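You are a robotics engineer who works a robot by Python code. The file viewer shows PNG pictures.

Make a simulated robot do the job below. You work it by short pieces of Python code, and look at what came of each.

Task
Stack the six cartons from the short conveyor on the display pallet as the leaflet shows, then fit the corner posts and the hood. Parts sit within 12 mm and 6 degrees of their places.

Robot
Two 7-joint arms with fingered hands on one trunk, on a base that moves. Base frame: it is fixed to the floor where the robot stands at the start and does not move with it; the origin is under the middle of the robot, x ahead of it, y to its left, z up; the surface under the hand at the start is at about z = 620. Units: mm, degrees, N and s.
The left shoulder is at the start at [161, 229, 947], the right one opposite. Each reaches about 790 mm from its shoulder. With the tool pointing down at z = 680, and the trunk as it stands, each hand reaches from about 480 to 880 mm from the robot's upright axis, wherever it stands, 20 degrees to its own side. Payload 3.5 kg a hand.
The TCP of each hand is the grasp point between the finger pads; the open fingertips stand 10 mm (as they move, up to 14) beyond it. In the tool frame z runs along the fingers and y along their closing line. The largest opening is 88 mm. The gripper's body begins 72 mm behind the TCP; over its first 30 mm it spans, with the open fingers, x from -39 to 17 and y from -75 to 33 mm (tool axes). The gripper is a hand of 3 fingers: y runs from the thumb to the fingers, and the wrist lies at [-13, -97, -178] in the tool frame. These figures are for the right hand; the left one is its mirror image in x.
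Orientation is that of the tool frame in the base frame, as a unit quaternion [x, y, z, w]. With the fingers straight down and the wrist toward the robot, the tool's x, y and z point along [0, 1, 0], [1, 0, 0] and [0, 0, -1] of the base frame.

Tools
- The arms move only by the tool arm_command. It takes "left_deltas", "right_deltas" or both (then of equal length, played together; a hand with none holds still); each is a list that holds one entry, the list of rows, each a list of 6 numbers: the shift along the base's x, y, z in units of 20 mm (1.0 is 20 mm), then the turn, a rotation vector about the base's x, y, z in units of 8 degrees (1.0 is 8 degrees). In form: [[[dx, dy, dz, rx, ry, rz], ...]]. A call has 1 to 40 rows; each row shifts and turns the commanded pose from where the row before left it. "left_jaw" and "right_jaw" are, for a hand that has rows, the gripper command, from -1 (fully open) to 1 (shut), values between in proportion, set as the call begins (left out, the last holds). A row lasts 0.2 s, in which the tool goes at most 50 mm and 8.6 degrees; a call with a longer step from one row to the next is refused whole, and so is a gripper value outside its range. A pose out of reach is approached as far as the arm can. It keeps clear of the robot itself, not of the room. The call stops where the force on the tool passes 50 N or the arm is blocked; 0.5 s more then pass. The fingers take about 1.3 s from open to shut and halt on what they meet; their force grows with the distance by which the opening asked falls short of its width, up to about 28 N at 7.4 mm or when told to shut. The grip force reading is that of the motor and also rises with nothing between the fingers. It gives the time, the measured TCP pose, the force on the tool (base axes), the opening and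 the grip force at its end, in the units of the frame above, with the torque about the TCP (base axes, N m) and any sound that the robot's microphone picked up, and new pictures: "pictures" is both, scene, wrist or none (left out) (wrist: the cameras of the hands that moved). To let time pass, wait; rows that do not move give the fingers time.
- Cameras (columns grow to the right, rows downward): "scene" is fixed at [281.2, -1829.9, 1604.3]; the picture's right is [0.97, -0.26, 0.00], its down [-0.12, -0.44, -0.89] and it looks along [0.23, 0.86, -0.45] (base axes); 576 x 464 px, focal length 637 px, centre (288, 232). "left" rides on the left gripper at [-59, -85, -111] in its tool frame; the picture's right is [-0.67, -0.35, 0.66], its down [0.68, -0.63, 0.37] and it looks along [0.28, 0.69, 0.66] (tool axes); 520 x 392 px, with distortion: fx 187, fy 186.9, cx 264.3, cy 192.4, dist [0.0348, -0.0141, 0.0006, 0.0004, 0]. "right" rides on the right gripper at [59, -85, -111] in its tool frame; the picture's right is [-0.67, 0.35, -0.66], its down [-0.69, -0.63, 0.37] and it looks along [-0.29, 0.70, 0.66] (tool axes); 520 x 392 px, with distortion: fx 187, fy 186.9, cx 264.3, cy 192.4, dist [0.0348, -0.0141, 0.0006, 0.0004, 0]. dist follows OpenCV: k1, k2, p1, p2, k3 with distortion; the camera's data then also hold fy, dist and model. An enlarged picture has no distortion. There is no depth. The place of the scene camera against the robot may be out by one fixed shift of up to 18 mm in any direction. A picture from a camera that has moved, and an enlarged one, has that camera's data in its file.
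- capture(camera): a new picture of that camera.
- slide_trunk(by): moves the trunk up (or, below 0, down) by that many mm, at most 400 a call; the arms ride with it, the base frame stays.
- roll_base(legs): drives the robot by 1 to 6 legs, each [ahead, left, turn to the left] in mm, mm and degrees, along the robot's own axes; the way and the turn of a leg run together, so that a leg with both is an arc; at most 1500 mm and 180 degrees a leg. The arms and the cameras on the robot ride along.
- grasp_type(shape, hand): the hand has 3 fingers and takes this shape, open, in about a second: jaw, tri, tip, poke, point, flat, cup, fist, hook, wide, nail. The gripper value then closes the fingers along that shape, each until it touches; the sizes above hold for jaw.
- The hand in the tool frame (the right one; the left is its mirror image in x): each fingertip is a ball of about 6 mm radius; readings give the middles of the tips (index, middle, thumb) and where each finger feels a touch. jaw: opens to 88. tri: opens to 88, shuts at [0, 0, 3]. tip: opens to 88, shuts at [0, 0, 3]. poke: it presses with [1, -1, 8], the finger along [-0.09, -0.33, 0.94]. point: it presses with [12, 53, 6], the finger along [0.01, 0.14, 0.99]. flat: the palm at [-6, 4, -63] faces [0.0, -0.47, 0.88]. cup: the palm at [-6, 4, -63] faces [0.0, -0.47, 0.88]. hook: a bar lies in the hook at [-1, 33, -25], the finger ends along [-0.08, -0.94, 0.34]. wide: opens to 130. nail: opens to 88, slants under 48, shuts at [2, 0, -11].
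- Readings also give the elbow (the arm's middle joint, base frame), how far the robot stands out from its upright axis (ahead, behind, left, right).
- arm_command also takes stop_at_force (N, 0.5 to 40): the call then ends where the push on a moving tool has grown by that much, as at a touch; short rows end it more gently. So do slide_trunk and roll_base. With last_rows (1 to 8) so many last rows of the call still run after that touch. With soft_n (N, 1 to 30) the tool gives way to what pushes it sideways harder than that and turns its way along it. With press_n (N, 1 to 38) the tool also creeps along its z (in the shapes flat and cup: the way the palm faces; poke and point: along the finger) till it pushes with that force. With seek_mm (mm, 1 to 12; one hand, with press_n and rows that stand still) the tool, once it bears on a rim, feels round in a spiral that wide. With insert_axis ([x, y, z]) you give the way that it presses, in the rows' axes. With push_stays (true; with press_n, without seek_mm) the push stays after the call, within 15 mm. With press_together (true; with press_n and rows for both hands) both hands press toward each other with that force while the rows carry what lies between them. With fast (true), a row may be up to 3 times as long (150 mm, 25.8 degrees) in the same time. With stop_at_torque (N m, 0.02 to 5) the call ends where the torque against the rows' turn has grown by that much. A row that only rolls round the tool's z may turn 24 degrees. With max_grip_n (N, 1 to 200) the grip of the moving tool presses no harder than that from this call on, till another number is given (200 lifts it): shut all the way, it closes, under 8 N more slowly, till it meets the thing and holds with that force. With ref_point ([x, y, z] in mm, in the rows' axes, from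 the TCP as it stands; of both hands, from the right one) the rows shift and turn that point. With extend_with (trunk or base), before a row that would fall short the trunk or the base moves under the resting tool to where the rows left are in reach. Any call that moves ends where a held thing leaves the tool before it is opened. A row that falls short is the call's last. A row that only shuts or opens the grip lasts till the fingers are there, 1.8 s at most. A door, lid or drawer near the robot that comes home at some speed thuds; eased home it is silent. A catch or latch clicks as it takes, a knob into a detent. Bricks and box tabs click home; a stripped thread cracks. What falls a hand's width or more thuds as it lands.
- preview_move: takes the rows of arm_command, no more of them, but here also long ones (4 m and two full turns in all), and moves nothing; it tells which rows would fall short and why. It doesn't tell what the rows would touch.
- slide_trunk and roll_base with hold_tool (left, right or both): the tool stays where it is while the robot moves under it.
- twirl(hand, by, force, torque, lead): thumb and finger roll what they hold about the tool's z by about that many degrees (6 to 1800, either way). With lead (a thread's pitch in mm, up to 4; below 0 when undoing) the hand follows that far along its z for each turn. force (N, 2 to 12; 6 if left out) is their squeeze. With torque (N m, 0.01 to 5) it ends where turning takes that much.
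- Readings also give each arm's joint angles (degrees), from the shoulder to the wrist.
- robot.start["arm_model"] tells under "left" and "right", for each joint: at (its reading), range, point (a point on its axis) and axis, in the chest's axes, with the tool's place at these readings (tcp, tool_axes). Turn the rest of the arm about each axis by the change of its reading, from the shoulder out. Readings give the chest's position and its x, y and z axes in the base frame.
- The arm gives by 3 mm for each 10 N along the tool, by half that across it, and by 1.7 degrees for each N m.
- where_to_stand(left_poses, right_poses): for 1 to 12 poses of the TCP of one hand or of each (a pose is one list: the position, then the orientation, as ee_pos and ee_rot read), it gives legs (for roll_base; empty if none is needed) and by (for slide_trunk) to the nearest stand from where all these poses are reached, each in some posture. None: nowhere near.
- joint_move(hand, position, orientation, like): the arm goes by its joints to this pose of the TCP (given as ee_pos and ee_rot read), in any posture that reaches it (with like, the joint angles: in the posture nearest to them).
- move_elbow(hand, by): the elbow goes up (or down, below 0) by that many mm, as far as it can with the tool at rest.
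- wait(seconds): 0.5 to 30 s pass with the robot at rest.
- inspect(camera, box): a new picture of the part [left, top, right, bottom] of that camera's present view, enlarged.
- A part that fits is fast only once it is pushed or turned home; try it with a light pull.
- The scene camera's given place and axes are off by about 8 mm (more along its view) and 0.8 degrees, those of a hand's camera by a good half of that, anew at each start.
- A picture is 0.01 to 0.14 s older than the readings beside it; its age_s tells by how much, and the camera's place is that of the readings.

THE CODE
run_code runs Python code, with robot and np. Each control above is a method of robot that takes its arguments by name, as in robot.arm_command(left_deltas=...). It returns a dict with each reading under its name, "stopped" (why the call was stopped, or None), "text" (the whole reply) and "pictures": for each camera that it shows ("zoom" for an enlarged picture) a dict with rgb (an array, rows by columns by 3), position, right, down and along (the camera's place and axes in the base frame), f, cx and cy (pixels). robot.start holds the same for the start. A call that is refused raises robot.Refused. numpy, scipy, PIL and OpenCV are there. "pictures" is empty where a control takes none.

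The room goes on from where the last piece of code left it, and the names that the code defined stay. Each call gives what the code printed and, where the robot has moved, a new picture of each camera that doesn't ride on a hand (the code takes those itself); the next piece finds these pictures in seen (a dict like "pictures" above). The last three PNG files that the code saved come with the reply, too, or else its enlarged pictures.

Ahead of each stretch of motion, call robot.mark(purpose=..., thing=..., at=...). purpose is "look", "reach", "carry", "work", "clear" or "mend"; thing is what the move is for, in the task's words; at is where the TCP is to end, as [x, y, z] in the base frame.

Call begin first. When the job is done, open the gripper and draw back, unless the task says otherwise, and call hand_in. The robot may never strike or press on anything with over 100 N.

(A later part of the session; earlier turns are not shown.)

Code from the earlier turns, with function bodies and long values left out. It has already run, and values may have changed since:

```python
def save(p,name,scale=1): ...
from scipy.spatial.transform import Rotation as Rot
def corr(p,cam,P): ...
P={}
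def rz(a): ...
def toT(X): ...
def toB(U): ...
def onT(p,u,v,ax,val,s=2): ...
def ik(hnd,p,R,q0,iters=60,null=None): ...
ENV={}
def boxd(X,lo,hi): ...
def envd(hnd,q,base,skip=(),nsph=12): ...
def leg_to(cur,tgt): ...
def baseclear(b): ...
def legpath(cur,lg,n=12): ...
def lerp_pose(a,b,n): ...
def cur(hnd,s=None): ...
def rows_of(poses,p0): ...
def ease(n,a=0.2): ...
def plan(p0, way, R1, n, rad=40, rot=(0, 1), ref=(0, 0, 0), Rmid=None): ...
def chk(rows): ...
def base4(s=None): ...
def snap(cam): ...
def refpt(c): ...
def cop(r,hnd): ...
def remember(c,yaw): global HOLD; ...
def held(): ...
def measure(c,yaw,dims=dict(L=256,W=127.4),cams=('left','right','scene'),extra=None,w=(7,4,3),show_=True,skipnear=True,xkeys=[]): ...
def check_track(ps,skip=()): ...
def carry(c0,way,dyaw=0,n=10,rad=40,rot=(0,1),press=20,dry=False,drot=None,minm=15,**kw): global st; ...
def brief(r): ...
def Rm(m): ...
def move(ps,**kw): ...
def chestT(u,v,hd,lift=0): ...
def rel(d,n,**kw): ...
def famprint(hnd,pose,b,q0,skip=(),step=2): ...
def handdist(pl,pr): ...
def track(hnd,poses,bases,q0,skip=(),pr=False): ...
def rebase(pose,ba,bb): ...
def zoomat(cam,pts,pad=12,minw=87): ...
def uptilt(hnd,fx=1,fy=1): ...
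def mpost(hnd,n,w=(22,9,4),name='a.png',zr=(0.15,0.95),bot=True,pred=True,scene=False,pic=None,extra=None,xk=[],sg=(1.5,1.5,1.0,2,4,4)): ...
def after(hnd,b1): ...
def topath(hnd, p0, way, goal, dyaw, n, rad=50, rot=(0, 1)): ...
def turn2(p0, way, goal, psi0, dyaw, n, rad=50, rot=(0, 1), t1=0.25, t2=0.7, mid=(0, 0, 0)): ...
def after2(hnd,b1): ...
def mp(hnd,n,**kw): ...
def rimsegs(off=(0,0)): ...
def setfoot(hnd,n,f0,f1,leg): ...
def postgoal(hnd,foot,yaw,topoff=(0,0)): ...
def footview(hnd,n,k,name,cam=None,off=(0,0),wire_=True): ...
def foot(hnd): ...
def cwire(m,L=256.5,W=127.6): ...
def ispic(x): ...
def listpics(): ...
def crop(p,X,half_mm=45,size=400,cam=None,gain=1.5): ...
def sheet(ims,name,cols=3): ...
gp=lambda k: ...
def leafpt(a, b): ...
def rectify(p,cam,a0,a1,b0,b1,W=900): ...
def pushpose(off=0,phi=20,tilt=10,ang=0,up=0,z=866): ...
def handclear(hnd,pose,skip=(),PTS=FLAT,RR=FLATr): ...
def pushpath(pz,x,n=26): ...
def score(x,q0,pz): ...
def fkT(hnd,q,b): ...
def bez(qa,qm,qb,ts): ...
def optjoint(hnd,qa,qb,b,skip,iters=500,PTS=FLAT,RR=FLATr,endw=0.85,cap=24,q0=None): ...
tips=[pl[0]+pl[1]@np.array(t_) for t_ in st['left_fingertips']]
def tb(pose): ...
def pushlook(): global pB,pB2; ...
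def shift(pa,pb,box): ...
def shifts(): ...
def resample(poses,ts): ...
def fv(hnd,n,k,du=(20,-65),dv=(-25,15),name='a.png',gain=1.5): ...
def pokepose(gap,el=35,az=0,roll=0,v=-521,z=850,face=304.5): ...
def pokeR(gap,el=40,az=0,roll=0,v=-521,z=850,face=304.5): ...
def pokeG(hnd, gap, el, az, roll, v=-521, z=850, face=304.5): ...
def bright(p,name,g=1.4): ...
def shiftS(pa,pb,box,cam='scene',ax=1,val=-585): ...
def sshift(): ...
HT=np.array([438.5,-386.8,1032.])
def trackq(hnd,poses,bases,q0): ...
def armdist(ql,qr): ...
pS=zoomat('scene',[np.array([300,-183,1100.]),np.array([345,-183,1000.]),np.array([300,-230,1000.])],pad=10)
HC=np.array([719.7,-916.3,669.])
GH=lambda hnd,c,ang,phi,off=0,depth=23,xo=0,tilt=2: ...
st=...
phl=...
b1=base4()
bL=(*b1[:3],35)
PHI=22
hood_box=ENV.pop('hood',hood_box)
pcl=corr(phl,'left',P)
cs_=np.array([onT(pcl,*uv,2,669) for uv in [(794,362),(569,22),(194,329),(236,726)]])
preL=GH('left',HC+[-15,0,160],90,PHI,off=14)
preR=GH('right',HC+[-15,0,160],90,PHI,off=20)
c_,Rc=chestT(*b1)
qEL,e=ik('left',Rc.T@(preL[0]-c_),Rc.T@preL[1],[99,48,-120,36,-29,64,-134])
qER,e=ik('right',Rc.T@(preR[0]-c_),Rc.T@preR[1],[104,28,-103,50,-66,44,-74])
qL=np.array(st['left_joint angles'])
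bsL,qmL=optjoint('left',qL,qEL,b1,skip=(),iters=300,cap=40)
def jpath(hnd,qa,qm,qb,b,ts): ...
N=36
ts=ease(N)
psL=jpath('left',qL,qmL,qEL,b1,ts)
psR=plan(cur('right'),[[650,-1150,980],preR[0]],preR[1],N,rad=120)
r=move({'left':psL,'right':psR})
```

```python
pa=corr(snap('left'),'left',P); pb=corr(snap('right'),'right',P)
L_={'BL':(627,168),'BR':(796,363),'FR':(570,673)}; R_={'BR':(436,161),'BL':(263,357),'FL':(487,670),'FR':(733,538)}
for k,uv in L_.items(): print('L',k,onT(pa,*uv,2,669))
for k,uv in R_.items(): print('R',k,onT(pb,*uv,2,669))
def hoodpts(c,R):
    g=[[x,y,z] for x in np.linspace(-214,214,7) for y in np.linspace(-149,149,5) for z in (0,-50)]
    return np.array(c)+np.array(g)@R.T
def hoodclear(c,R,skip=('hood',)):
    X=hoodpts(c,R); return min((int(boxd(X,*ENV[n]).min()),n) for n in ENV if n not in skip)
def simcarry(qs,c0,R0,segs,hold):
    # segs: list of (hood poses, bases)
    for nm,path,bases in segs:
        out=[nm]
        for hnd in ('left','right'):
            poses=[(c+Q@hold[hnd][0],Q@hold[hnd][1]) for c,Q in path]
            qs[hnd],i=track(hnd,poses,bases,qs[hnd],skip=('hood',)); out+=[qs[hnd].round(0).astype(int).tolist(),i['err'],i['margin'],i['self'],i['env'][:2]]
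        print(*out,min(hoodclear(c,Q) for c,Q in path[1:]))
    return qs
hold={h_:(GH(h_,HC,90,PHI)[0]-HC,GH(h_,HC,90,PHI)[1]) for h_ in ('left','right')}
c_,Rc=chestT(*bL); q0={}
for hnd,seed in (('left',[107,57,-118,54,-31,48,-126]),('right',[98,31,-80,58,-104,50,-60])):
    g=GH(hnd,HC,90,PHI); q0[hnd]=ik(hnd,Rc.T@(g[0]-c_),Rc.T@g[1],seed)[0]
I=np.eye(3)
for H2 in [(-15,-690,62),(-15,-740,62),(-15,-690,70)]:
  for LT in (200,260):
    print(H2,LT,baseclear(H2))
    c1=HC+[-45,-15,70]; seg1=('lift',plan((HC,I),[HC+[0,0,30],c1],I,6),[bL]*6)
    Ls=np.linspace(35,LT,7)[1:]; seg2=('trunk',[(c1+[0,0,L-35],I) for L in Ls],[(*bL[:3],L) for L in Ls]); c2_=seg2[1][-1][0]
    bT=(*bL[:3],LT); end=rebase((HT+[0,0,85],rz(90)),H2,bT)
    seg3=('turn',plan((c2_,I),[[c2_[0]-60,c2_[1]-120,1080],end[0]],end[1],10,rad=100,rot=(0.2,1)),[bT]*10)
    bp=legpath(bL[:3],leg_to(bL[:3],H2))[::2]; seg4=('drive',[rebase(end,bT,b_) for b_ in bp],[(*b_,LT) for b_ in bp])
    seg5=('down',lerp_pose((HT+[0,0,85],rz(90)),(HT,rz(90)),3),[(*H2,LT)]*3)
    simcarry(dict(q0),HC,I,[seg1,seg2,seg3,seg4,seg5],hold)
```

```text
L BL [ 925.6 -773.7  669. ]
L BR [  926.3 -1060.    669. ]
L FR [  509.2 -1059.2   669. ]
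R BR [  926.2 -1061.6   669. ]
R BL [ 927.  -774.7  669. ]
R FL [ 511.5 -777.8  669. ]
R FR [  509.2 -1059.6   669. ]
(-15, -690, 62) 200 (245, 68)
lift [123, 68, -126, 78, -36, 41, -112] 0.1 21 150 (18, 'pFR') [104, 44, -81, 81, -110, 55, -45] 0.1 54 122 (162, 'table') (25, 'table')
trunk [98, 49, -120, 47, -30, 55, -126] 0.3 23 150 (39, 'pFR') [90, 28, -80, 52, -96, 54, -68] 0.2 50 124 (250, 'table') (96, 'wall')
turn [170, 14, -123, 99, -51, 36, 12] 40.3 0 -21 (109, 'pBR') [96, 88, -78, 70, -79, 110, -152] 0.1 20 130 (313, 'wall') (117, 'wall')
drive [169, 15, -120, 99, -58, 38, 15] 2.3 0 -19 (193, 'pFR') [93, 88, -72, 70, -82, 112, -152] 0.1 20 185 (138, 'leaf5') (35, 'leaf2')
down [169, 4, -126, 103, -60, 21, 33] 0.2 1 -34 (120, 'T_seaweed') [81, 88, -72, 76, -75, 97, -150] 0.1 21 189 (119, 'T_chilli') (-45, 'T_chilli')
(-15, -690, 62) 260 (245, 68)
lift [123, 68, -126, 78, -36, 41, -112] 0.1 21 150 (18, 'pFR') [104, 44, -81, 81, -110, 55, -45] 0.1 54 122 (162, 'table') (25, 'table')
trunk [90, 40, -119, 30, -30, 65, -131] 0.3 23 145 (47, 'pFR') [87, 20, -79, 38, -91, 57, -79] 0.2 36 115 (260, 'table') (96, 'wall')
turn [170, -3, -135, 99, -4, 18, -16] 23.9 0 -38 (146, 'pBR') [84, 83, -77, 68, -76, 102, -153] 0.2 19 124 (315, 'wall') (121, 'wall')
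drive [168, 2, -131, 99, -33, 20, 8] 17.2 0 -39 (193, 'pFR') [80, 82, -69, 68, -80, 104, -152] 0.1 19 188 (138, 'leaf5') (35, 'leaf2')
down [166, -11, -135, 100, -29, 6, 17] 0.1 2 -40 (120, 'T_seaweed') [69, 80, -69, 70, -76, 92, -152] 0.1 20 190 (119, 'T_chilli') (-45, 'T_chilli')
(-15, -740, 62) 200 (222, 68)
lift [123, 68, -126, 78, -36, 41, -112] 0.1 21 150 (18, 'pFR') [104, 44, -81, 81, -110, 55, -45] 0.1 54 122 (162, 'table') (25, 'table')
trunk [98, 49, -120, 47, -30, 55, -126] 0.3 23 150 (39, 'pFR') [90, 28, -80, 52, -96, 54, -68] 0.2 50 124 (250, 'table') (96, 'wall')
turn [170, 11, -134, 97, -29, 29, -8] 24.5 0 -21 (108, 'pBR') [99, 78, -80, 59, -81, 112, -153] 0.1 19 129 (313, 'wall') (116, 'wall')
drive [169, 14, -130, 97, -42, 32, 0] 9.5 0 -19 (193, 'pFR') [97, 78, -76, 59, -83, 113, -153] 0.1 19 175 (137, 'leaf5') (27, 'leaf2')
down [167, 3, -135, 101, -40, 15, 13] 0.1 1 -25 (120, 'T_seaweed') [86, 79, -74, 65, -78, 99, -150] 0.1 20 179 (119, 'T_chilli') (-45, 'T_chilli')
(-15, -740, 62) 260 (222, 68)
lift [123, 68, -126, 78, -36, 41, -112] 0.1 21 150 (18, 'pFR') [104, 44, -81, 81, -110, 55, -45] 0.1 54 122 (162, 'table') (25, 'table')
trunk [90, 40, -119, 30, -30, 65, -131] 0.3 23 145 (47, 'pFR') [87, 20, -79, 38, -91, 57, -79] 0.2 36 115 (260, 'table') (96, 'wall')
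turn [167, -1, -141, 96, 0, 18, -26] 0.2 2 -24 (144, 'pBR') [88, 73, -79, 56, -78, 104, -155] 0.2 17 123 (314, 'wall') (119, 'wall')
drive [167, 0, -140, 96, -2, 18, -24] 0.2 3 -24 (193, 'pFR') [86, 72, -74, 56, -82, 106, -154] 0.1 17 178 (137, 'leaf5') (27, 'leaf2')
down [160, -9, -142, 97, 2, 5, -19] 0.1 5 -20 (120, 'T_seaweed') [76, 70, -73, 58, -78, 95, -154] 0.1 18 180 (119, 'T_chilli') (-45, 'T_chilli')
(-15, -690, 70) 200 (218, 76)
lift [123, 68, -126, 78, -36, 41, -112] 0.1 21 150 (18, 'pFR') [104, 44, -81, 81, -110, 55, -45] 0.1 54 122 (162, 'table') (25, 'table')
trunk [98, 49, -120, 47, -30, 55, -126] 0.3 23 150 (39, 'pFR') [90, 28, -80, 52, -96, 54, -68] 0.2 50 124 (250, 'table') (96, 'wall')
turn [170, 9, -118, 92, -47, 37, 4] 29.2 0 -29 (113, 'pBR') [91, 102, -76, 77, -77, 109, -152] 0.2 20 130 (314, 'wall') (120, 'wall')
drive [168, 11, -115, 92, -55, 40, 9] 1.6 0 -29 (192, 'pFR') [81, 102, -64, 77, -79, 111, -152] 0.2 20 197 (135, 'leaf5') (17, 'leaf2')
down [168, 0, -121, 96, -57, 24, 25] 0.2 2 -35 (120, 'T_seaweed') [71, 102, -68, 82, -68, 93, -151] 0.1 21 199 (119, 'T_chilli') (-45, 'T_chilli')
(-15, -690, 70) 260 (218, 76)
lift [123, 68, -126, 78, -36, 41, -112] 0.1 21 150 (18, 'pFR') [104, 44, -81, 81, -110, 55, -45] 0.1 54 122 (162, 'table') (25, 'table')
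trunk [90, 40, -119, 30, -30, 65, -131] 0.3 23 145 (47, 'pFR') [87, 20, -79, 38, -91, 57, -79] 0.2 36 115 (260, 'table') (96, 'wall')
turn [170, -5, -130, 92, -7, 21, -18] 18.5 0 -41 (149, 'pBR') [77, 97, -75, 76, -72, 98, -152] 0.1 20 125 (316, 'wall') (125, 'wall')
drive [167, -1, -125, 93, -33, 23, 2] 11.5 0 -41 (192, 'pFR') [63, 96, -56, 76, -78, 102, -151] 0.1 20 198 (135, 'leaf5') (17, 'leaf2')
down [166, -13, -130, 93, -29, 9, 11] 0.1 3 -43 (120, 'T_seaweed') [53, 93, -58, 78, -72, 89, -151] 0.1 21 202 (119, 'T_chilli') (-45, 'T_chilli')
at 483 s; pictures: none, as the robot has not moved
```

```python
HC=np.array([718.2,-917.8,669.]); HY=-0.15
hold={h_:(GH(h_,HC,90,PHI)[0]-HC,GH(h_,HC,90,PHI)[1]) for h_ in ('left','right')}
def hoodsim(seedL,L0,H2,LT,lift=(-35,-30,70),mid=(-25,-1010,48)):
    bL=(*b1[:3],L0); c_,Rc=chestT(*bL); q0={}
    for hnd,seed in (('left',seedL),('right',st['right_joint angles'])):
        g=GH(hnd,HC,90,PHI); q0[hnd]=ik(hnd,Rc.T@(g[0]-c_),Rc.T@g[1],seed)[0]
    print('---',L0,H2,LT,q0['left'].round(0),envd('left',q0['left'],bL,('hood',),8),q0['right'].round(0))
    c1=HC+lift; seg1=('lift',plan((HC,I),[HC+[0,0,20],c1],I,6),[bL]*6)
    Ls=np.linspace(L0,LT,7)[1:]; seg2=('trunk',[(c1+[0,0,L-L0],I) for L in Ls],[(*bL[:3],L) for L in Ls]); c2_=seg2[1][-1][0]
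    bT=(*bL[:3],LT); end=rebase((HT+[0,0,85],rz(90)),H2,bT)
    seg3=('turn',plan((c2_,I),[[c2_[0]-60,c2_[1]-120,1080],end[0]],end[1],10,rad=100,rot=(0.2,1)),[bT]*10)
    bp=list(legpath(bL[:3],leg_to(bL[:3],mid))[::2])+list(legpath(mid,leg_to(mid,H2))[::2]); seg4=('drive',[rebase(end,bT,b_) for b_ in bp],[(*b_,LT) for b_ in bp])
    print('base',np.min([baseclear(b_) for b_ in bp],0))
    seg5=('down',lerp_pose((HT+[0,0,85],rz(90)),(HT,rz(90)),3),[(*H2,LT)]*3)
    simcarry(dict(q0),HC,I,[seg1,seg2,seg3,seg4,seg5],hold)
hoodsim(st['left_joint angles'],60,(-15,-690,62),200)
hoodsim([72,46,-27,53,-124,84,-116],50,(-15,-690,62),200)
hoodsim([72,46,-27,53,-124,84,-116],50,(-15,-690,62),160)
hoodsim(st['left_joint angles'],60,(-15,-720,55),160)
```

```text
--- 60 (-15, -690, 62) 200 [  82.   50.  -69.   43.  -80.   63. -119.] (45, 'pFR', 3) [ 95.  26. -83.  48. -95.  46. -68.]
base [16 58]
lift [86, 64, -71, 70, -85, 60, -97] 0.1 43 161 (-5, 'pFR') [101, 42, -86, 74, -101, 48, -51] 0.1 48 119 (162, 'table') (24, 'table')
trunk [80, 45, -73, 42, -80, 66, -115] 0.2 40 155 (8, 'pFR') [89, 27, -84, 48, -89, 51, -74] 0.2 46 124 (248, 'table') (87, 'wall')
turn [130, 22, -78, 99, -120, 89, 16] 0.2 37 67 (93, 'pFR') [99, 88, -82, 70, -77, 109, -152] 0.2 20 130 (304, 'wall') (107, 'wall')
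drive [130, 22, -78, 99, -120, 89, 16] 0.2 40 67 (193, 'pFR') [97, 88, -79, 70, -79, 110, -152] 0.1 20 184 (151, 'leaf5') (38, 'pBL')
down [123, 18, -84, 104, -130, 85, 27] 0.2 34 68 (120, 'T_seaweed') [86, 89, -79, 76, -71, 95, -150] 0.1 21 187 (119, 'T_chilli') (-45, 'T_chilli')
--- 50 (-15, -690, 62) 200 [  71.   43.  -27.   48. -123.   82. -119.] (51, 'pFR', 3) [ 97.  29. -84.  53. -97.  46. -63.]
base [16 58]
lift [67, 51, -26, 72, -126, 89, -103] 0.1 38 158 (14, 'pFR') [103, 44, -86, 77, -102, 49, -50] 0.1 52 120 (162, 'table') (24, 'table')
trunk [69, 38, -32, 42, -124, 85, -117] 0.2 38 150 (25, 'pFR') [90, 28, -84, 49, -89, 52, -73] 0.2 47 124 (249, 'table') (87, 'wall')
turn [106, 10, -53, 99, -164, 130, -12] 0.3 0 85 (69, 'pFR') [99, 88, -82, 70, -77, 109, -152] 0.1 20 130 (305, 'wall') (108, 'wall')
drive [106, 11, -53, 99, -163, 129, -12] 0.3 0 85 (181, 'pFR') [97, 88, -79, 70, -79, 110, -152] 0.1 20 184 (151, 'leaf5') (38, 'pBL')
down [99, 11, -63, 103, -164, 119, -1] 0.3 0 89 (120, 'T_seaweed') [86, 89, -80, 76, -71, 95, -150] 0.1 21 187 (119, 'T_chilli') (-45, 'T_chilli')
--- 50 (-15, -690, 62) 160 [  71.   43.  -27.   48. -123.   82. -119.] (51, 'pFR', 3) [ 97.  29. -84.  53. -97.  46. -63.]
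base [16 58]
lift [67, 51, -26, 72, -126, 89, -103] 0.1 38 158 (14, 'pFR') [103, 44, -86, 77, -102, 49, -50] 0.1 52 120 (162, 'table') (24, 'table')
trunk [68, 41, -31, 51, -125, 85, -113] 0.1 38 155 (22, 'pFR') [93, 32, -85, 57, -92, 50, -67] 0.1 55 128 (243, 'table') (87, 'wall')
turn [115, 12, -50, 97, -160, 133, -14] 0.2 4 73 (43, 'pFR') [109, 90, -84, 69, -81, 116, -153] 0.1 19 133 (304, 'wall') (106, 'wall')
drive [115, 12, -50, 97, -160, 133, -14] 0.2 4 73 (171, 'pFR') [108, 90, -83, 69, -81, 117, -153] 0.1 19 181 (151, 'leaf5') (38, 'pBL')
down [106, 11, -58, 104, -164, 126, -5] 0.3 0 79 (120, 'T_seaweed') [97, 93, -84, 78, -72, 100, -150] 0.1 21 184 (119, 'T_chilli') (-45, 'T_chilli')
--- 60 (-15, -720, 55) 160 [  82.   50.  -69.   43.  -80.   63. -119.] (45, 'pFR', 3) [ 95.  26. -83.  48. -95.  46. -68.]
base [16 60]
lift [86, 64, -71, 70, -85, 60, -97] 0.1 43 161 (-5, 'pFR') [101, 42, -86, 74, -101, 48, -51] 0.1 48 119 (162, 'table') (24, 'table')
trunk [81, 51, -73, 51, -81, 64, -109] 0.1 49 161 (4, 'pFR') [92, 31, -85, 56, -92, 49, -67] 0.1 54 128 (241, 'table') (87, 'wall')
turn [134, 34, -78, 103, -118, 95, 12] 0.2 36 83 (53, 'pFR') [112, 71, -86, 54, -81, 118, -157] 0.1 15 132 (303, 'wall') (103, 'wall')
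drive [134, 34, -78, 103, -118, 95, 12] 0.2 36 83 (195, 'pFR') [111, 71, -85, 54, -82, 118, -157] 0.1 15 158 (157, 'leaf5') (38, 'pBR')
down [126, 31, -82, 110, -127, 91, 23] 0.2 34 84 (120, 'T_seaweed') [100, 74, -82, 64, -76, 103, -151] 0.1 18 163 (119, 'T_chilli') (-45, 'T_chilli')
at 483 s; pictures: none, as the robot has not moved
```

```python
for lift in [(-15,-90,60),(-25,-130,50),(-10,-60,30)]:
    hoodsim(st['left_joint angles'],55,(-15,-690,62),190,lift=lift,mid=(-75,-990,48))
```

```text
--- 55 (-15, -690, 62) 190 [  83.   52.  -69.   46.  -80.   63. -117.] (38, 'pFR', 3) [ 96.  27. -84.  50. -96.  46. -65.]
base [43 69]
lift [90, 56, -73, 68, -89, 58, -90] 0.1 46 161 (26, 'pFR') [98, 48, -84, 73, -96, 49, -63] 0.1 51 120 (164, 'table') (27, 'table')
trunk [83, 37, -74, 35, -82, 65, -111] 0.2 33 142 (43, 'pFR') [87, 32, -81, 45, -85, 53, -85] 0.2 43 132 (251, 'table') (67, 'wall')
turn [133, 23, -79, 99, -117, 88, 16] 0.2 37 65 (118, 'pFR') [101, 89, -82, 70, -78, 111, -152] 0.1 20 137 (284, 'wall') (86, 'wall')
drive [133, 23, -79, 99, -117, 88, 16] 0.2 37 64 (196, 'pFR') [100, 89, -80, 70, -79, 112, -152] 0.1 20 183 (162, 'leaf5') (38, 'pBR')
down [126, 19, -85, 104, -127, 83, 27] 0.2 37 65 (120, 'T_seaweed') [89, 90, -80, 76, -72, 96, -150] 0.1 21 187 (119, 'T_chilli') (-45, 'T_chilli')
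--- 55 (-15, -690, 62) 190 [  83.   52.  -69.   46.  -80.   63. -117.] (38, 'pFR', 3) [ 96.  27. -84.  50. -96.  46. -65.]
base [43 69]
lift [90, 54, -75, 72, -93, 54, -80] 0.2 47 158 (27, 'pFR') [95, 54, -83, 78, -95, 47, -65] 0.2 52 121 (167, 'table') (27, 'table')
trunk [82, 37, -75, 44, -85, 59, -100] 0.2 42 142 (53, 'pFR') [84, 39, -82, 53, -84, 51, -85] 0.2 51 143 (257, 'table') (77, 'wall')
turn [133, 23, -80, 99, -117, 88, 16] 0.1 37 64 (120, 'pFR') [101, 89, -82, 70, -78, 111, -152] 0.1 20 147 (293, 'wall') (94, 'wall')
drive [133, 23, -79, 99, -117, 88, 16] 0.1 37 64 (196, 'pFR') [100, 89, -80, 70, -79, 112, -152] 0.1 20 183 (162, 'leaf5') (38, 'pBR')
down [126, 19, -85, 104, -127, 83, 27] 0.2 37 65 (120, 'T_seaweed') [89, 90, -80, 76, -72, 96, -150] 0.1 21 187 (119, 'T_chilli') (-45, 'T_chilli')
--- 55 (-15, -690, 62) 190 [  83.   52.  -69.   46.  -80.   63. -117.] (38, 'pFR', 3) [ 96.  27. -84.  50. -96.  46. -65.]
base [43 69]
lift [86, 55, -72, 61, -86, 58, -98] 0.0 45 162 (28, 'pFR') [96, 41, -84, 66, -97, 47, -62] 0.0 50 120 (160, 'table') (17, 'table')
trunk [83, 26, -75, 8, -75, 72, -132] 1.5 6 126 (45, 'pFR') [86, 22, -80, 32, -84, 53, -90] 0.2 30 118 (213, 'table') (62, 'wall')
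turn [108, 10, -51, 98, -164, 132, -14] 1333.0 0 -70 (-11, 'table') [101, 89, -82, 70, -78, 111, -152] 0.1 20 127 (279, 'wall') (81, 'wall')
drive [108, 11, -52, 98, -164, 131, -13] 0.3 0 83 (182, 'pFR') [99, 89, -79, 70, -80, 112, -152] 0.1 20 184 (162, 'leaf5') (38, 'pBR')
down [101, 11, -62, 104, -164, 121, -2] 0.3 0 87 (120, 'T_seaweed') [88, 90, -80, 76, -72, 96, -150] 0.1 21 187 (119, 'T_chilli') (-45, 'T_chilli')
at 483 s; pictures: none, as the robot has not moved
```

```python
robot.mark(purpose='reach',thing='hood',at=toB(GH('left',HC,90,PHI)[0]).tolist())
r=robot.slide_trunk(by=-77); st=r; brief(r); print(toT(r['left_elbow']),toT(r['chest position']))
ps={}
for hnd in ('left','right'):
    g=GH(hnd,HC,90+HY,PHI,off=9); c0=cur(hnd)
    ps[hnd]=plan(c0,[g[0]+[0,0,45],g[0]],g[1],10,rad=20)
hood_box=ENV.pop('hood'); check_track(ps); ENV['hood']=hood_box
r=move(ps)
print(toT(r['left_elbow']))
for hnd in ('left','right'): print(hnd,toT(tips(r,hnd)).round(1))
pa=zoomat('left',[HC+[0,-143,0]+d for d in np.array([[-60,0,-50],[60,0,-50],[0,-20,60]])],pad=10); bright(pa,'a.png',1.3)
pb=zoomat('right',[HC+[0,143,0]+d for d in np.array([[-60,0,-50],[60,0,-50],[0,20,60]])],pad=10); bright(pb,'b.png',1.3)
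pS=zoomat('scene',[HC+[x,y,z] for x in (-210,210) for y in (-150,150) for z in (-50,100)],pad=5); save(pS,'c.png',2)
```

```text
stopped: None t 484.4 base [  -31.3 -1084.      2.2] trunk [-95.0, 359.0]
  left [ 677.2 -801.   794.3] F [ 0.7 -0.   0. ] q [  86.   64.  -67.   61.  -85.   68. -109.] op 0.1 0.0
  right [  676.6 -1039.    793.7] F [-0.7 -0.1 -0.7] q [ 103.   40.  -84.   69. -100.   51.  -55.] op 0.1 0.1
[ 315.3 -645.4  982.2] [   42.5 -1082.1  1004.7]
 track left [  82.   51.  -66.   43.  -82.   65. -119.] {'err': np.float64(0.0), 'margin': 41, 'self': 161, 'env': (-1, 'pFR', 3)}
 track right [ 95.  29. -83.  52. -97.  46. -65.] {'err': np.float64(0.0), 'margin': 50, 'self': 122, 'env': (153, 'table', 8)}
stopped: None t 486.9 base [  -31.3 -1084.      2.2] trunk [-95.0, 359.0]
  left [ 694.8 -805.6  706.8] F [ 0.2  0.7 -0.1] q [  81.   52.  -66.   44.  -82.   64. -119.] op 0.1 0.0
  right [  696.5 -1029.2   703.2] F [-0.2 -0.3 -0.3] q [ 94.  28. -83.  51. -96.  46. -65.] op 0.1 0.0
   err left [ 1.4  1.  -1.4] [-0.   0.1 -0. ]
   err right [ 3.7 -0.4 -5. ] [-0.  0. -0.]
[ 336.3 -683.8  930.7]
Traceback (most recent call last):
  File "code275", line 11, in <module>
    for hnd in ('left','right'): print(hnd,toT(tips(r,hnd)).round(1))
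                                               ~~~~^^^^^^^
TypeError: 'list' object is not callable
at 487 s; pictures: scene
```

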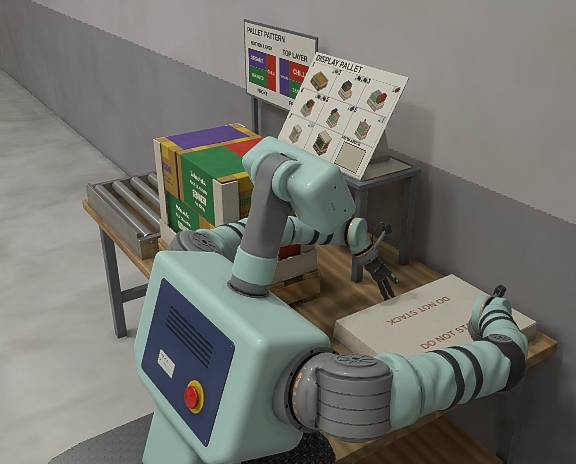

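```python
def tips(r,hnd):
    return np.array(r[hnd+'_ee_pos'])+np.array(r[hnd+'_fingertips'])@Rot.from_quat(r[hnd+'_ee_rot']).as_matrix().T
r=st
print(r['text'][-400:])
for hnd in ('left','right'): print(hnd,np.array([toT(x) for x in tips(r,hnd)]).round(1))
p=zoomat('scene',[np.array([290,-600,1029.]),np.array([590,-600,1029.]),np.array([290,-600,740.]),np.array([590,-190,1029.])],pad=5); save(p,'c.png',2)
pa=zoomat('left',[HC+[0,-143,0]+d for d in np.array([[-60,0,-50],[60,0,-50],[0,-20,60]])],pad=10); bright(pa,'a.png',1.3)
pb=zoomat('right',[HC+[0,143,0]+d for d in np.array([[-60,0,-50],[60,0,-50],[0,20,60]])],pad=10); bright(pb,'b.png',1.3)
```

```text
about the tool's z of: [50.0, -10.0]
right joints allow a turn about the tool's z of: [20.0, -50.0]
trunk travel left (down, up): [-95.0, 359.0]
robot x, y, heading: [326.0, -1034.3, 21.3]
stands out: [789.0, 261.0, 447.0, 324.0]
chest position: [397.1, -1007.6, 1005.9]
chest axes: [[0.878, 0.3421, -0.3347], [-0.3634, 0.9316, -0.001], [0.3115, 0.1225, 0.9423]]
stops so far: 2, the hardest at 59 N
left [[ 726.9 -751.   651.7]
 [ 712.9 -752.7  636. ]
 [ 736.3 -748.5  695.8]]
right [[  729.6 -1083.2   648.6]
 [  716.  -1082.4   632.5]
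 [  737.2 -1084.3   693.1]]
at 487 s; pictures: c.png, a.png, b.png
```

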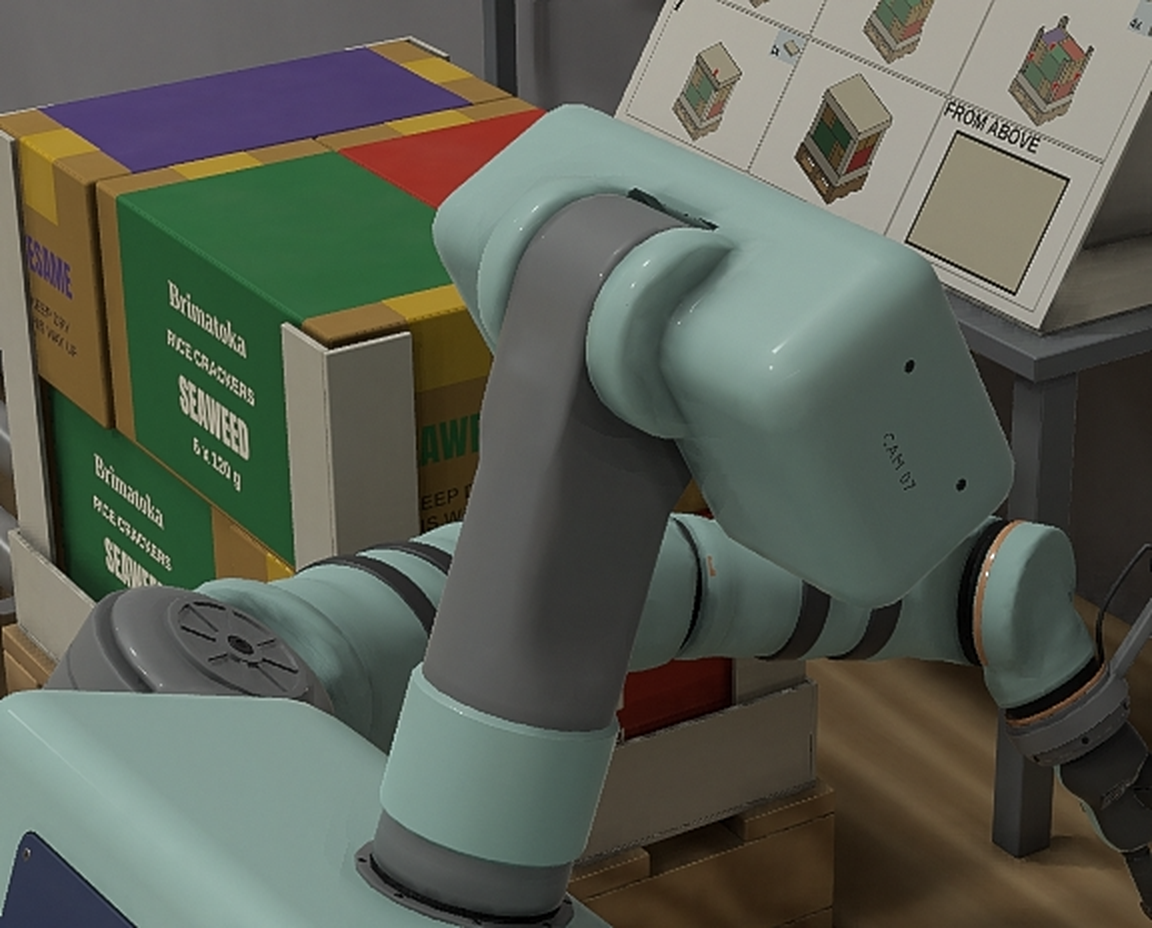

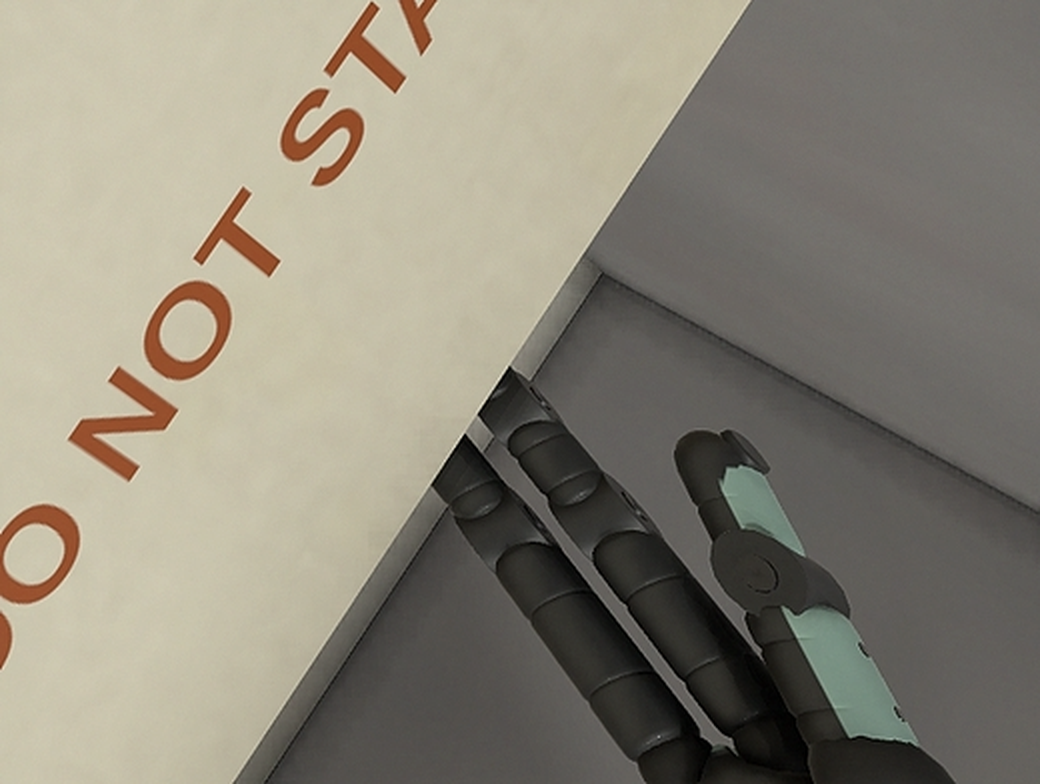

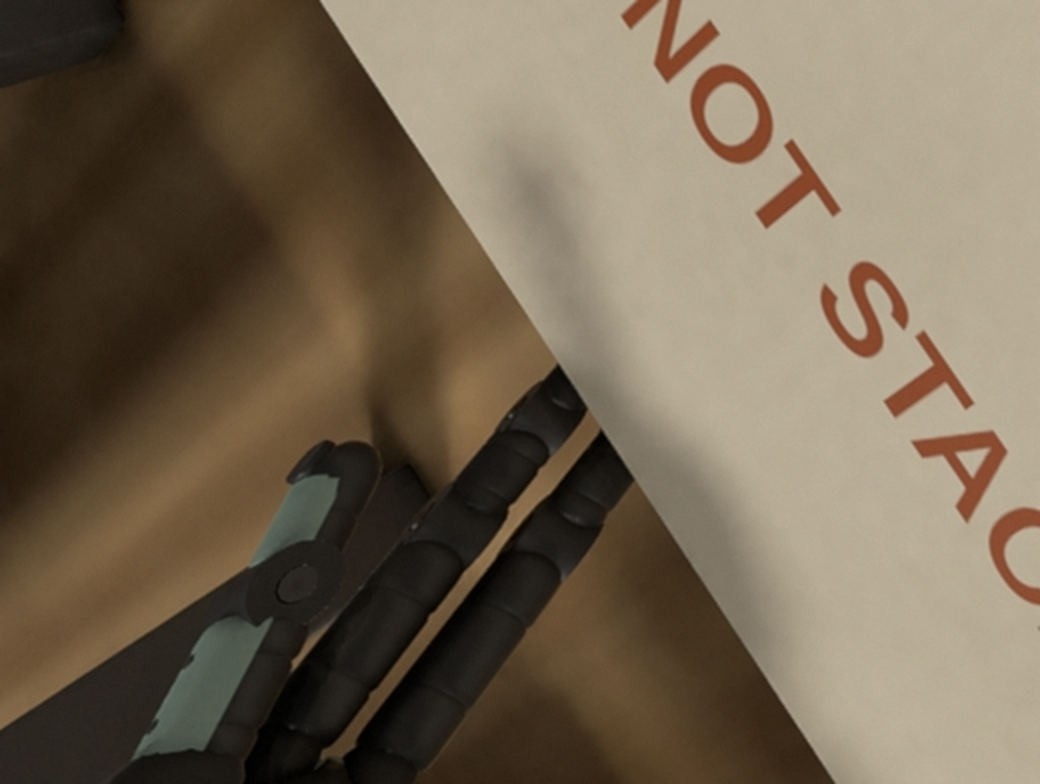

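```python
robot.mark(purpose='reach',thing='hood',at=toB(GH('left',HC,90,PHI)[0]).tolist())
r=rel(dict(left=(-0.5,-15,2),right=(-3.4,14.5,5.3)),4,stop_at_force=4)
for hnd in ('left','right'): print(hnd,np.array([toT(x) for x in tips(r,hnd)]).round(1))
z=[[[0]*6]*7]
r=robot.arm_command(left_deltas=z,right_deltas=z,press_n=11,press_together=True,ref_point=refpt(HC-[0,0,23])); st=r; brief(r)
for hnd in ('left','right'): print(hnd,'cop',cop(r,hnd),np.array([toT(x) for x in tips(r,hnd)]).round(1),r[hnd+'_fingertips'])
pa=zoomat('left',[HC+[0,-143,0]+d for d in np.array([[-60,0,-50],[60,0,-50],[0,-20,60]])],pad=10); bright(pa,'a.png',1.3)
pb=zoomat('right',[HC+[0,143,0]+d for d in np.array([[-60,0,-50],[60,0,-50],[0,20,60]])],pad=10); bright(pb,'b.png',1.3)
```

```text
stopped: None t 488.1 base [  -31.3 -1084.      2.2] trunk [-95.0, 359.0]
  left [ 694.1 -819.5  708.6] F [-0.8  0.6  0.1] q [  81.   52.  -66.   46.  -83.   64. -116.] op 0.1 0.0
  right [  692.8 -1014.7   710.5] F [ 0.4 -0.1  0. ] q [ 96.  27. -84.  52. -98.  46. -63.] op 0.1 0.1
  * left_touch [None, [9.6, 87.8, -11.4], None]
  * right_touch [None, [-9.7, 88.1, -13.0], None]
left [[ 725.6 -765.2  652.9]
 [ 712.8 -765.   637.3]
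 [ 735.2 -762.3  696.9]]
right [[  725.8 -1068.8   655.9]
 [  711.9 -1069.3   639.3]
 [  733.4 -1069.9   700.4]]
stopped: None t 490.0 base [  -31.3 -1084.      2.2] trunk [-95.0, 359.0]
  left [ 694.2 -826.4  707.3] F [-0.8  9.8  1.2] q [  82.   52.  -67.   49.  -85.   62. -112.] op 0.1 0.1
  right [  694.3 -1006.9   709. ] F [ -0.5 -10.6   1.1] q [ 97.  24. -85.  49. -98.  47. -62.] op 0.1 0.0
  * left_mean force [-2.41, 5.86, 0.35]
  * left_touch [[-10.0, 80.3, -18.8], [8.7, 90.5, -15.1], None]
  * right_mean force [1.7, -6.62, 1.33]
  * right_touch [[10.5, 81.0, -18.7], [-9.0, 90.8, -17.3], None]
left cop (array([ 718., -816.,  640.]), array([-0.8,  9.8,  1.2])) [[ 726.6 -769.1  652.5]
 [ 712.7 -766.5  637.1]
 [ 735.  -768.6  697. ]] [[-10.0, 82.1, -22.2], [8.5, 91.5, -20.3], [-34.2, 48.2, -40.1]]
right cop (array([  721., -1015.,   642.]), array([ -0.5, -10.6,   1.1])) [[  726.4 -1065.8   654.1]
 [  711.9 -1068.1   638.7]
 [  734.5 -1062.6   700. ]] [[9.6, 83.1, -22.9], [-9.5, 92.1, -20.8], [34.1, 46.4, -38.5]]
at 490 s; pictures: scene, a.png, b.png
```

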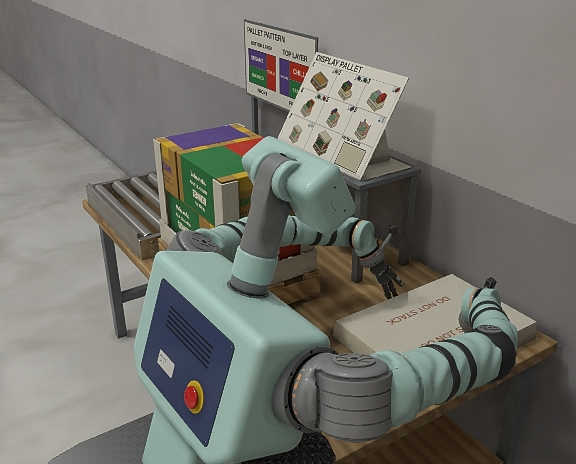

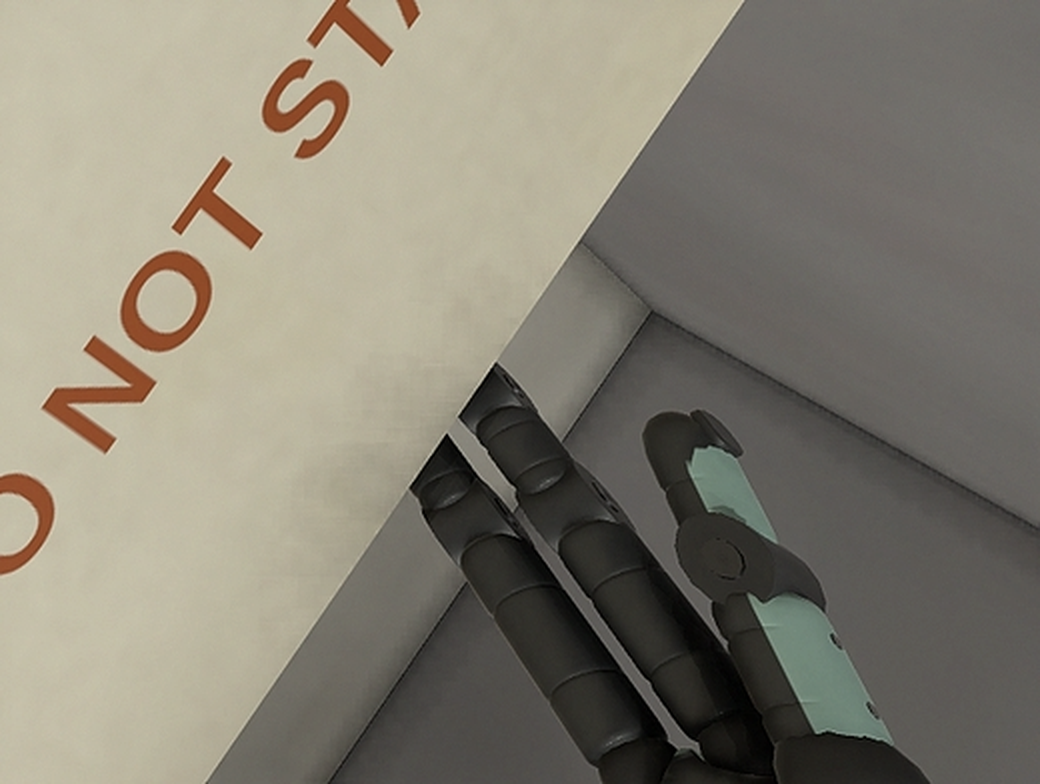

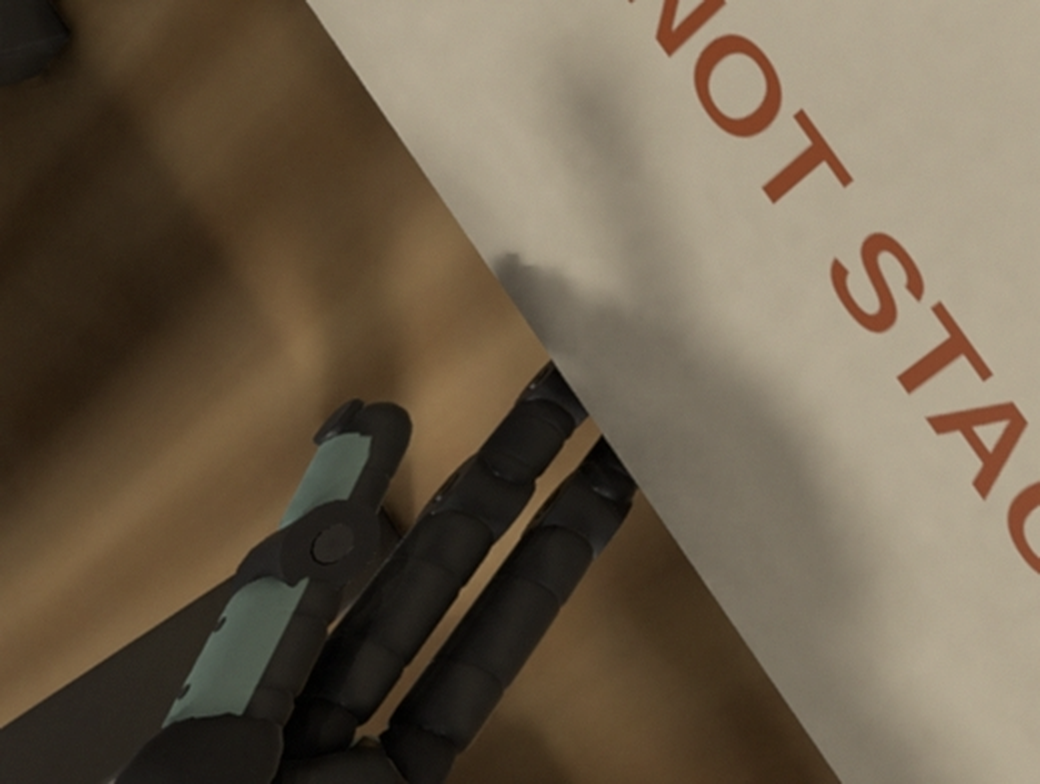

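```python
hood_box=ENV.pop('hood',hood_box)
HD=dict(L=417,W=286)
m0=measure(HC,HY,dims=HD,cams=('left','right'),show_=False)
remember(m0[0],m0[1])
robot.mark(purpose='carry',thing='hood',at=toB(GH('right',HT,180,PHI)[0]).tolist())
r=carry(HC-[0,0,23],[HC+[-3,-12,20-23]],n=5,press=12)
m=measure(*held(),dims=HD,cams=('left','right'))
for hnd in ('left','right'): print(hnd,'cop',cop(r,hnd),r[hnd+'_fingertips'])
```

```text
edges 4 of 6 median |res| 0.05 outliers []
h_u=719.2±1.3 h_v=-916.9±1.9 h_w=668.7±0.7 h_yaw=0.1±0.3 h_roll=-0.3±0.3 h_pit=-0.0±0.2
hold (array([ -0.3, -10.6, -60. ]), np.float64(-89.87028747385408))
 track left [  84.   54.  -68.   53.  -86.   62. -107.] {'err': np.float64(0.0), 'margin': 46, 'self': 161, 'env': (32, 'pFR', 3)}
 track right [ 99.  29. -85.  54. -98.  49. -61.] {'err': np.float64(0.0), 'margin': 46, 'self': 115, 'env': (159, 'table', 8)}
stopped: None t 491.5 base [  -31.3 -1084.      2.2] trunk [-95.0, 359.0]
  left [ 691.8 -835.7  727.6] F [-0.2 15.5 -0.5] q [  83.   54.  -68.   55.  -87.   62. -106.] op 0.1 0.1
  right [  692.8 -1021.2   728.1] F [ -0.5 -15.1  -0.6] q [ 98.  30. -86.  56. -99.  48. -59.] op 80.7 0.0
  * left_touch [[-10.1, 79.1, -16.1], [8.6, 88.2, -12.7], None]
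  * right_touch [[9.5, 79.0, -16.7], [-9.6, 89.5, -14.4], None]
edges 4 of 6 median |res| 0.03 outliers []
h_u=716.6±1.3 h_v=-929.7±1.9 h_w=688.4±0.7 h_yaw=-0.0±0.3 h_roll=-0.4±0.3 h_pit=-0.2±0.2
left cop (array([ 717., -837.,  668.]), array([-0.2, 15.5, -0.5])) [[-9.6, 80.5, -18.9], [8.6, 89.4, -15.5], [-34.2, 48.2, -40.1]]
right cop (array([  720., -1019.,   663.]), array([ -0.5, -15.1,  -0.6])) [[10.2, 79.7, -20.6], [-8.4, 89.9, -17.8], [34.1, 46.4, -38.5]]
at 492 s; pictures: scene, a.png, b.png
```

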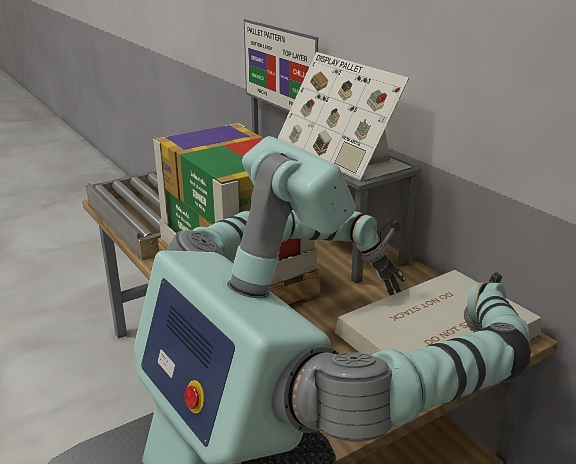

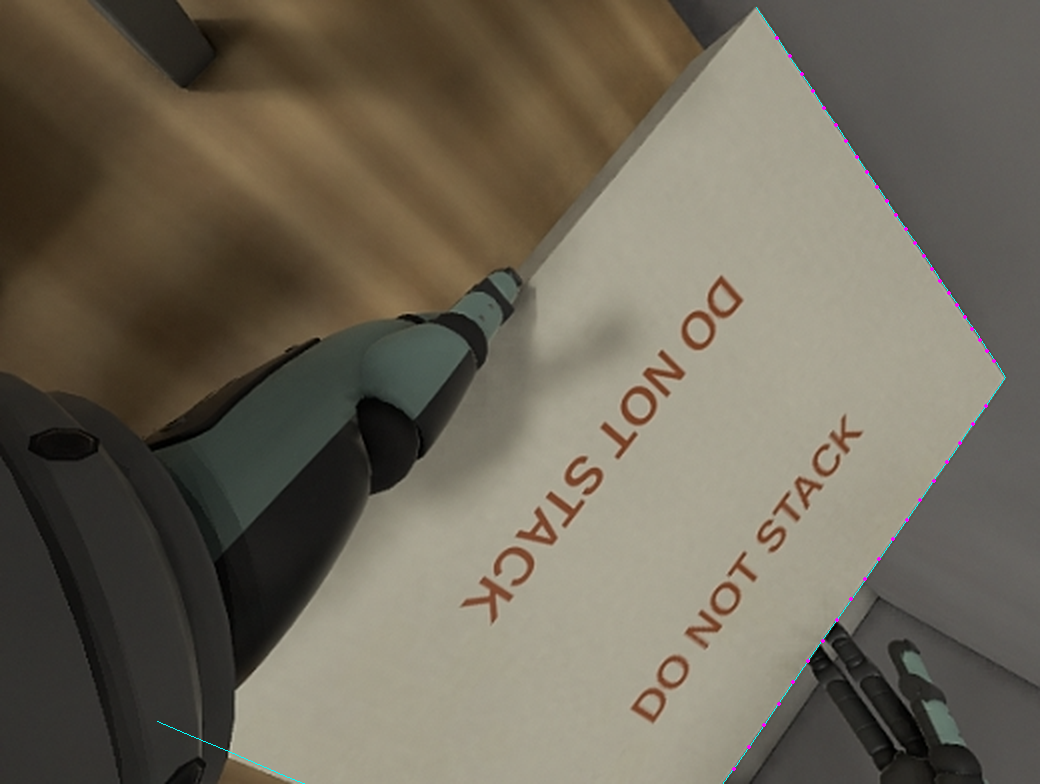

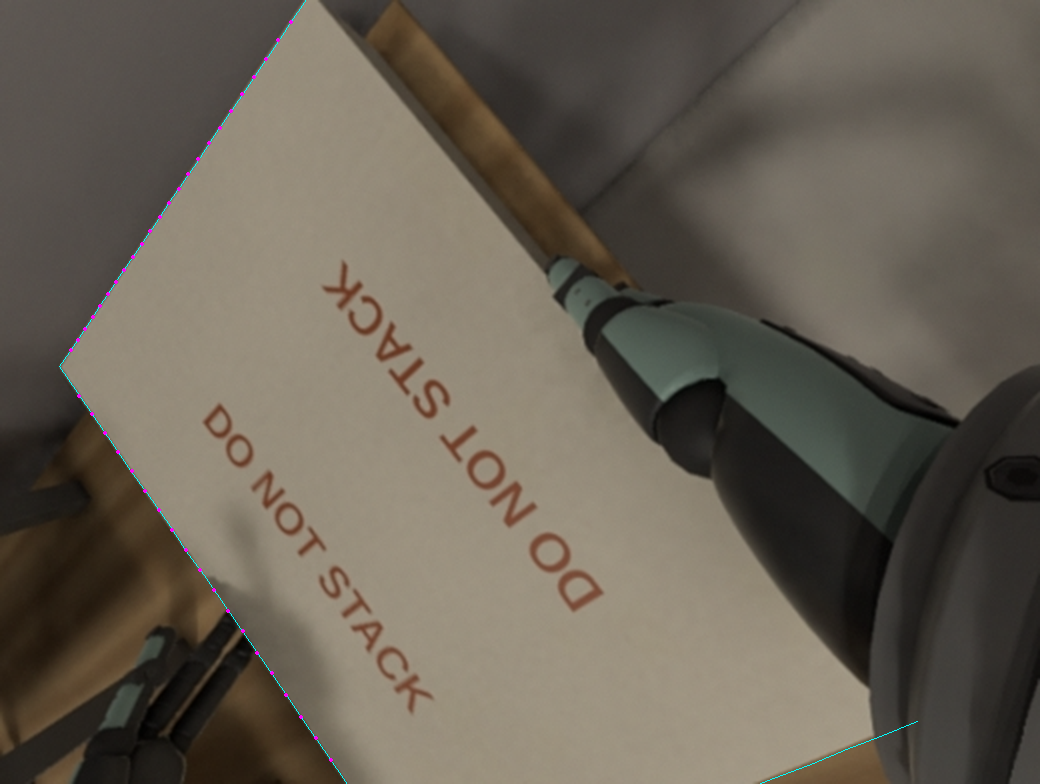

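```python
remember(m[0],m[1])
c0=m[0]-[0,0,23]
r=carry(c0,[HC+[-22,-125,55-23]],n=10,press=12)
print(toT(r['left_elbow']),r['trunk travel left (down, up)'])
b_=base4(); Ls=np.linspace(b_[3],190,7)[1:]
for hnd in ('left','right'):
    p_,R_=cur(hnd); q,i=track(hnd,[(p_+[0,0,L-b_[3]],R_) for L in Ls],[(*b_[:3],L) for L in Ls],st[hnd+'_joint angles']); print(hnd,q.round(0),i)
m=measure(*held(),dims=HD,cams=('left','right'),show_=False); print(held())
```

```text
hold (array([ -1.3, -10.2, -60.4]), np.float64(-90.20271711156714))
 track left [ 90.  52. -73.  72. -98.  58. -78.] {'err': np.float64(0.0), 'margin': 53, 'self': 157, 'env': (30, 'pFR', 3)}
 track right [ 97.  52. -84.  76. -98.  49. -62.] {'err': np.float64(0.0), 'margin': 53, 'self': 120, 'env': (177, 'table', 8)}
stopped: None t 494.2 base [  -31.3 -1084.      2.2] trunk [-95.0, 359.0]
  left [ 670.7 -943.8  762.1] F [-0.2  3.1 -0.4] q [ 88.  54. -72.  72. -96.  57. -81.] op 0.1 0.0
  right [  669.9 -1144.1   765.9] F [-0.6 -3.4 -0.6] q [ 96.  54. -83.  79. -97.  48. -62.] op 80.7 0.1
  * left_touch [None, [9.5, 83.1, -8.1], None]
  * right_touch [None, [-9.5, 85.1, -11.4], None]
[ 346.1 -685.9  964.7] [-95.0, 359.0]
left [  82.   36.  -72.   41.  -88.   62. -102.] {'err': np.float64(0.2), 'margin': 39, 'self': 140, 'env': (55, 'pFR', 3)}
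right [ 85.  38. -81.  52. -86.  53. -84.] {'err': np.float64(0.2), 'margin': 50, 'self': 141, 'env': (262, 'table', 8)}
numpy/_core/fromnumeric.py:3860: RuntimeWarning: Mean of empty slice.
  return _methods._mean(a, axis=axis, dtype=dtype,
numpy/_core/_methods.py:144: RuntimeWarning: invalid value encountered in scalar divide
  ret = ret.dtype.type(ret / rcount)
edges 0 of 6 median |res| nan outliers []
h_u=695.3±8.0 h_v=-1045.2±8.0 h_w=723.2±5.0 h_yaw=-0.4±3.0 h_roll=0.0±3.0 h_pit=0.0±2.0
(array([  695.3, -1045.2,   723.2]), np.float64(-0.41373343129728823))
at 495 s; pictures: scene
```

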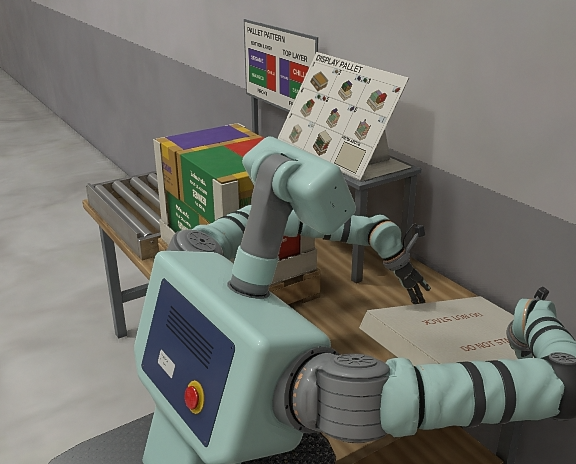

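```python
print(st['text'])
pa=snap('left'); pb=snap('right'); save(pa,'a.png',2); save(pb,'b.png',2)
pS=zoomat('scene',[np.array([695,-1045,700.])+[x,y,z] for x in (-230,230) for y in (-160,160) for z in (-80,100)],pad=5); save(pS,'c.png',2)
```

```text
time_s: 494.2
left_ee_pos: [943.2, -671.5, 762.1]
left_ee_rot: [-0.042, 0.839, -0.486, 0.242]
left_ft_force: [-1.2, 2.9, -0.4]
left_ft_torque: [0.16, 0.05, 0.03]
left_opening: 0.1
left_grip_force: 0.0
left_shape: flat
left_fingertips: [[-10.1, 80.9, -20.0], [9.0, 85.3, -12.0], [-34.2, 48.2, -40.1]]
left_touch: [-, [9.5, 83.1, -8.1], -]
left_joint angles: [88.5, 53.7, -71.7, 72.1, -96.0, 57.1, -80.9]
left_elbow: [551.9, -534.4, 964.7]
right_ee_pos: [1008.1, -861.0, 765.9]
right_ee_rot: [0.807, 0.237, 0.073, -0.536]
right_ft_force: [0.5, -3.4, -0.6]
right_ft_torque: [-0.14, -0.06, -0.06]
right_opening: 80.7
right_grip_force: 0.1
right_shape: flat
right_fingertips: [[9.1, 79.5, -20.2], [-8.9, 87.8, -14.3], [34.1, 46.4, -38.5]]
right_touch: [-, [-9.5, 85.1, -11.4], -]
right_joint angles: [95.5, 53.8, -83.0, 78.8, -97.1, 48.5, -62.5]
right_elbow: [835.0, -1239.6, 990.4]
left joints allow a turn about the tool's z of: [140.0, -40.0]
right joints allow a turn about the tool's z of: [60.0, -150.0]
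trunk travel left (down, up): [-95.0, 359.0]
robot x, y, heading: [326.0, -1034.3, 21.3]
stands out: [760.0, 261.0, 451.0, 448.0]
chest position: [396.4, -1008.9, 1005.6]
chest axes: [[0.8779, 0.3423, -0.3348], [-0.3634, 0.9316, -0.0002], [0.3119, 0.1218, 0.9423]]
stops so far: 2, the hardest at 59 N
at 495 s; pictures: a.png, b.png, c.png
```

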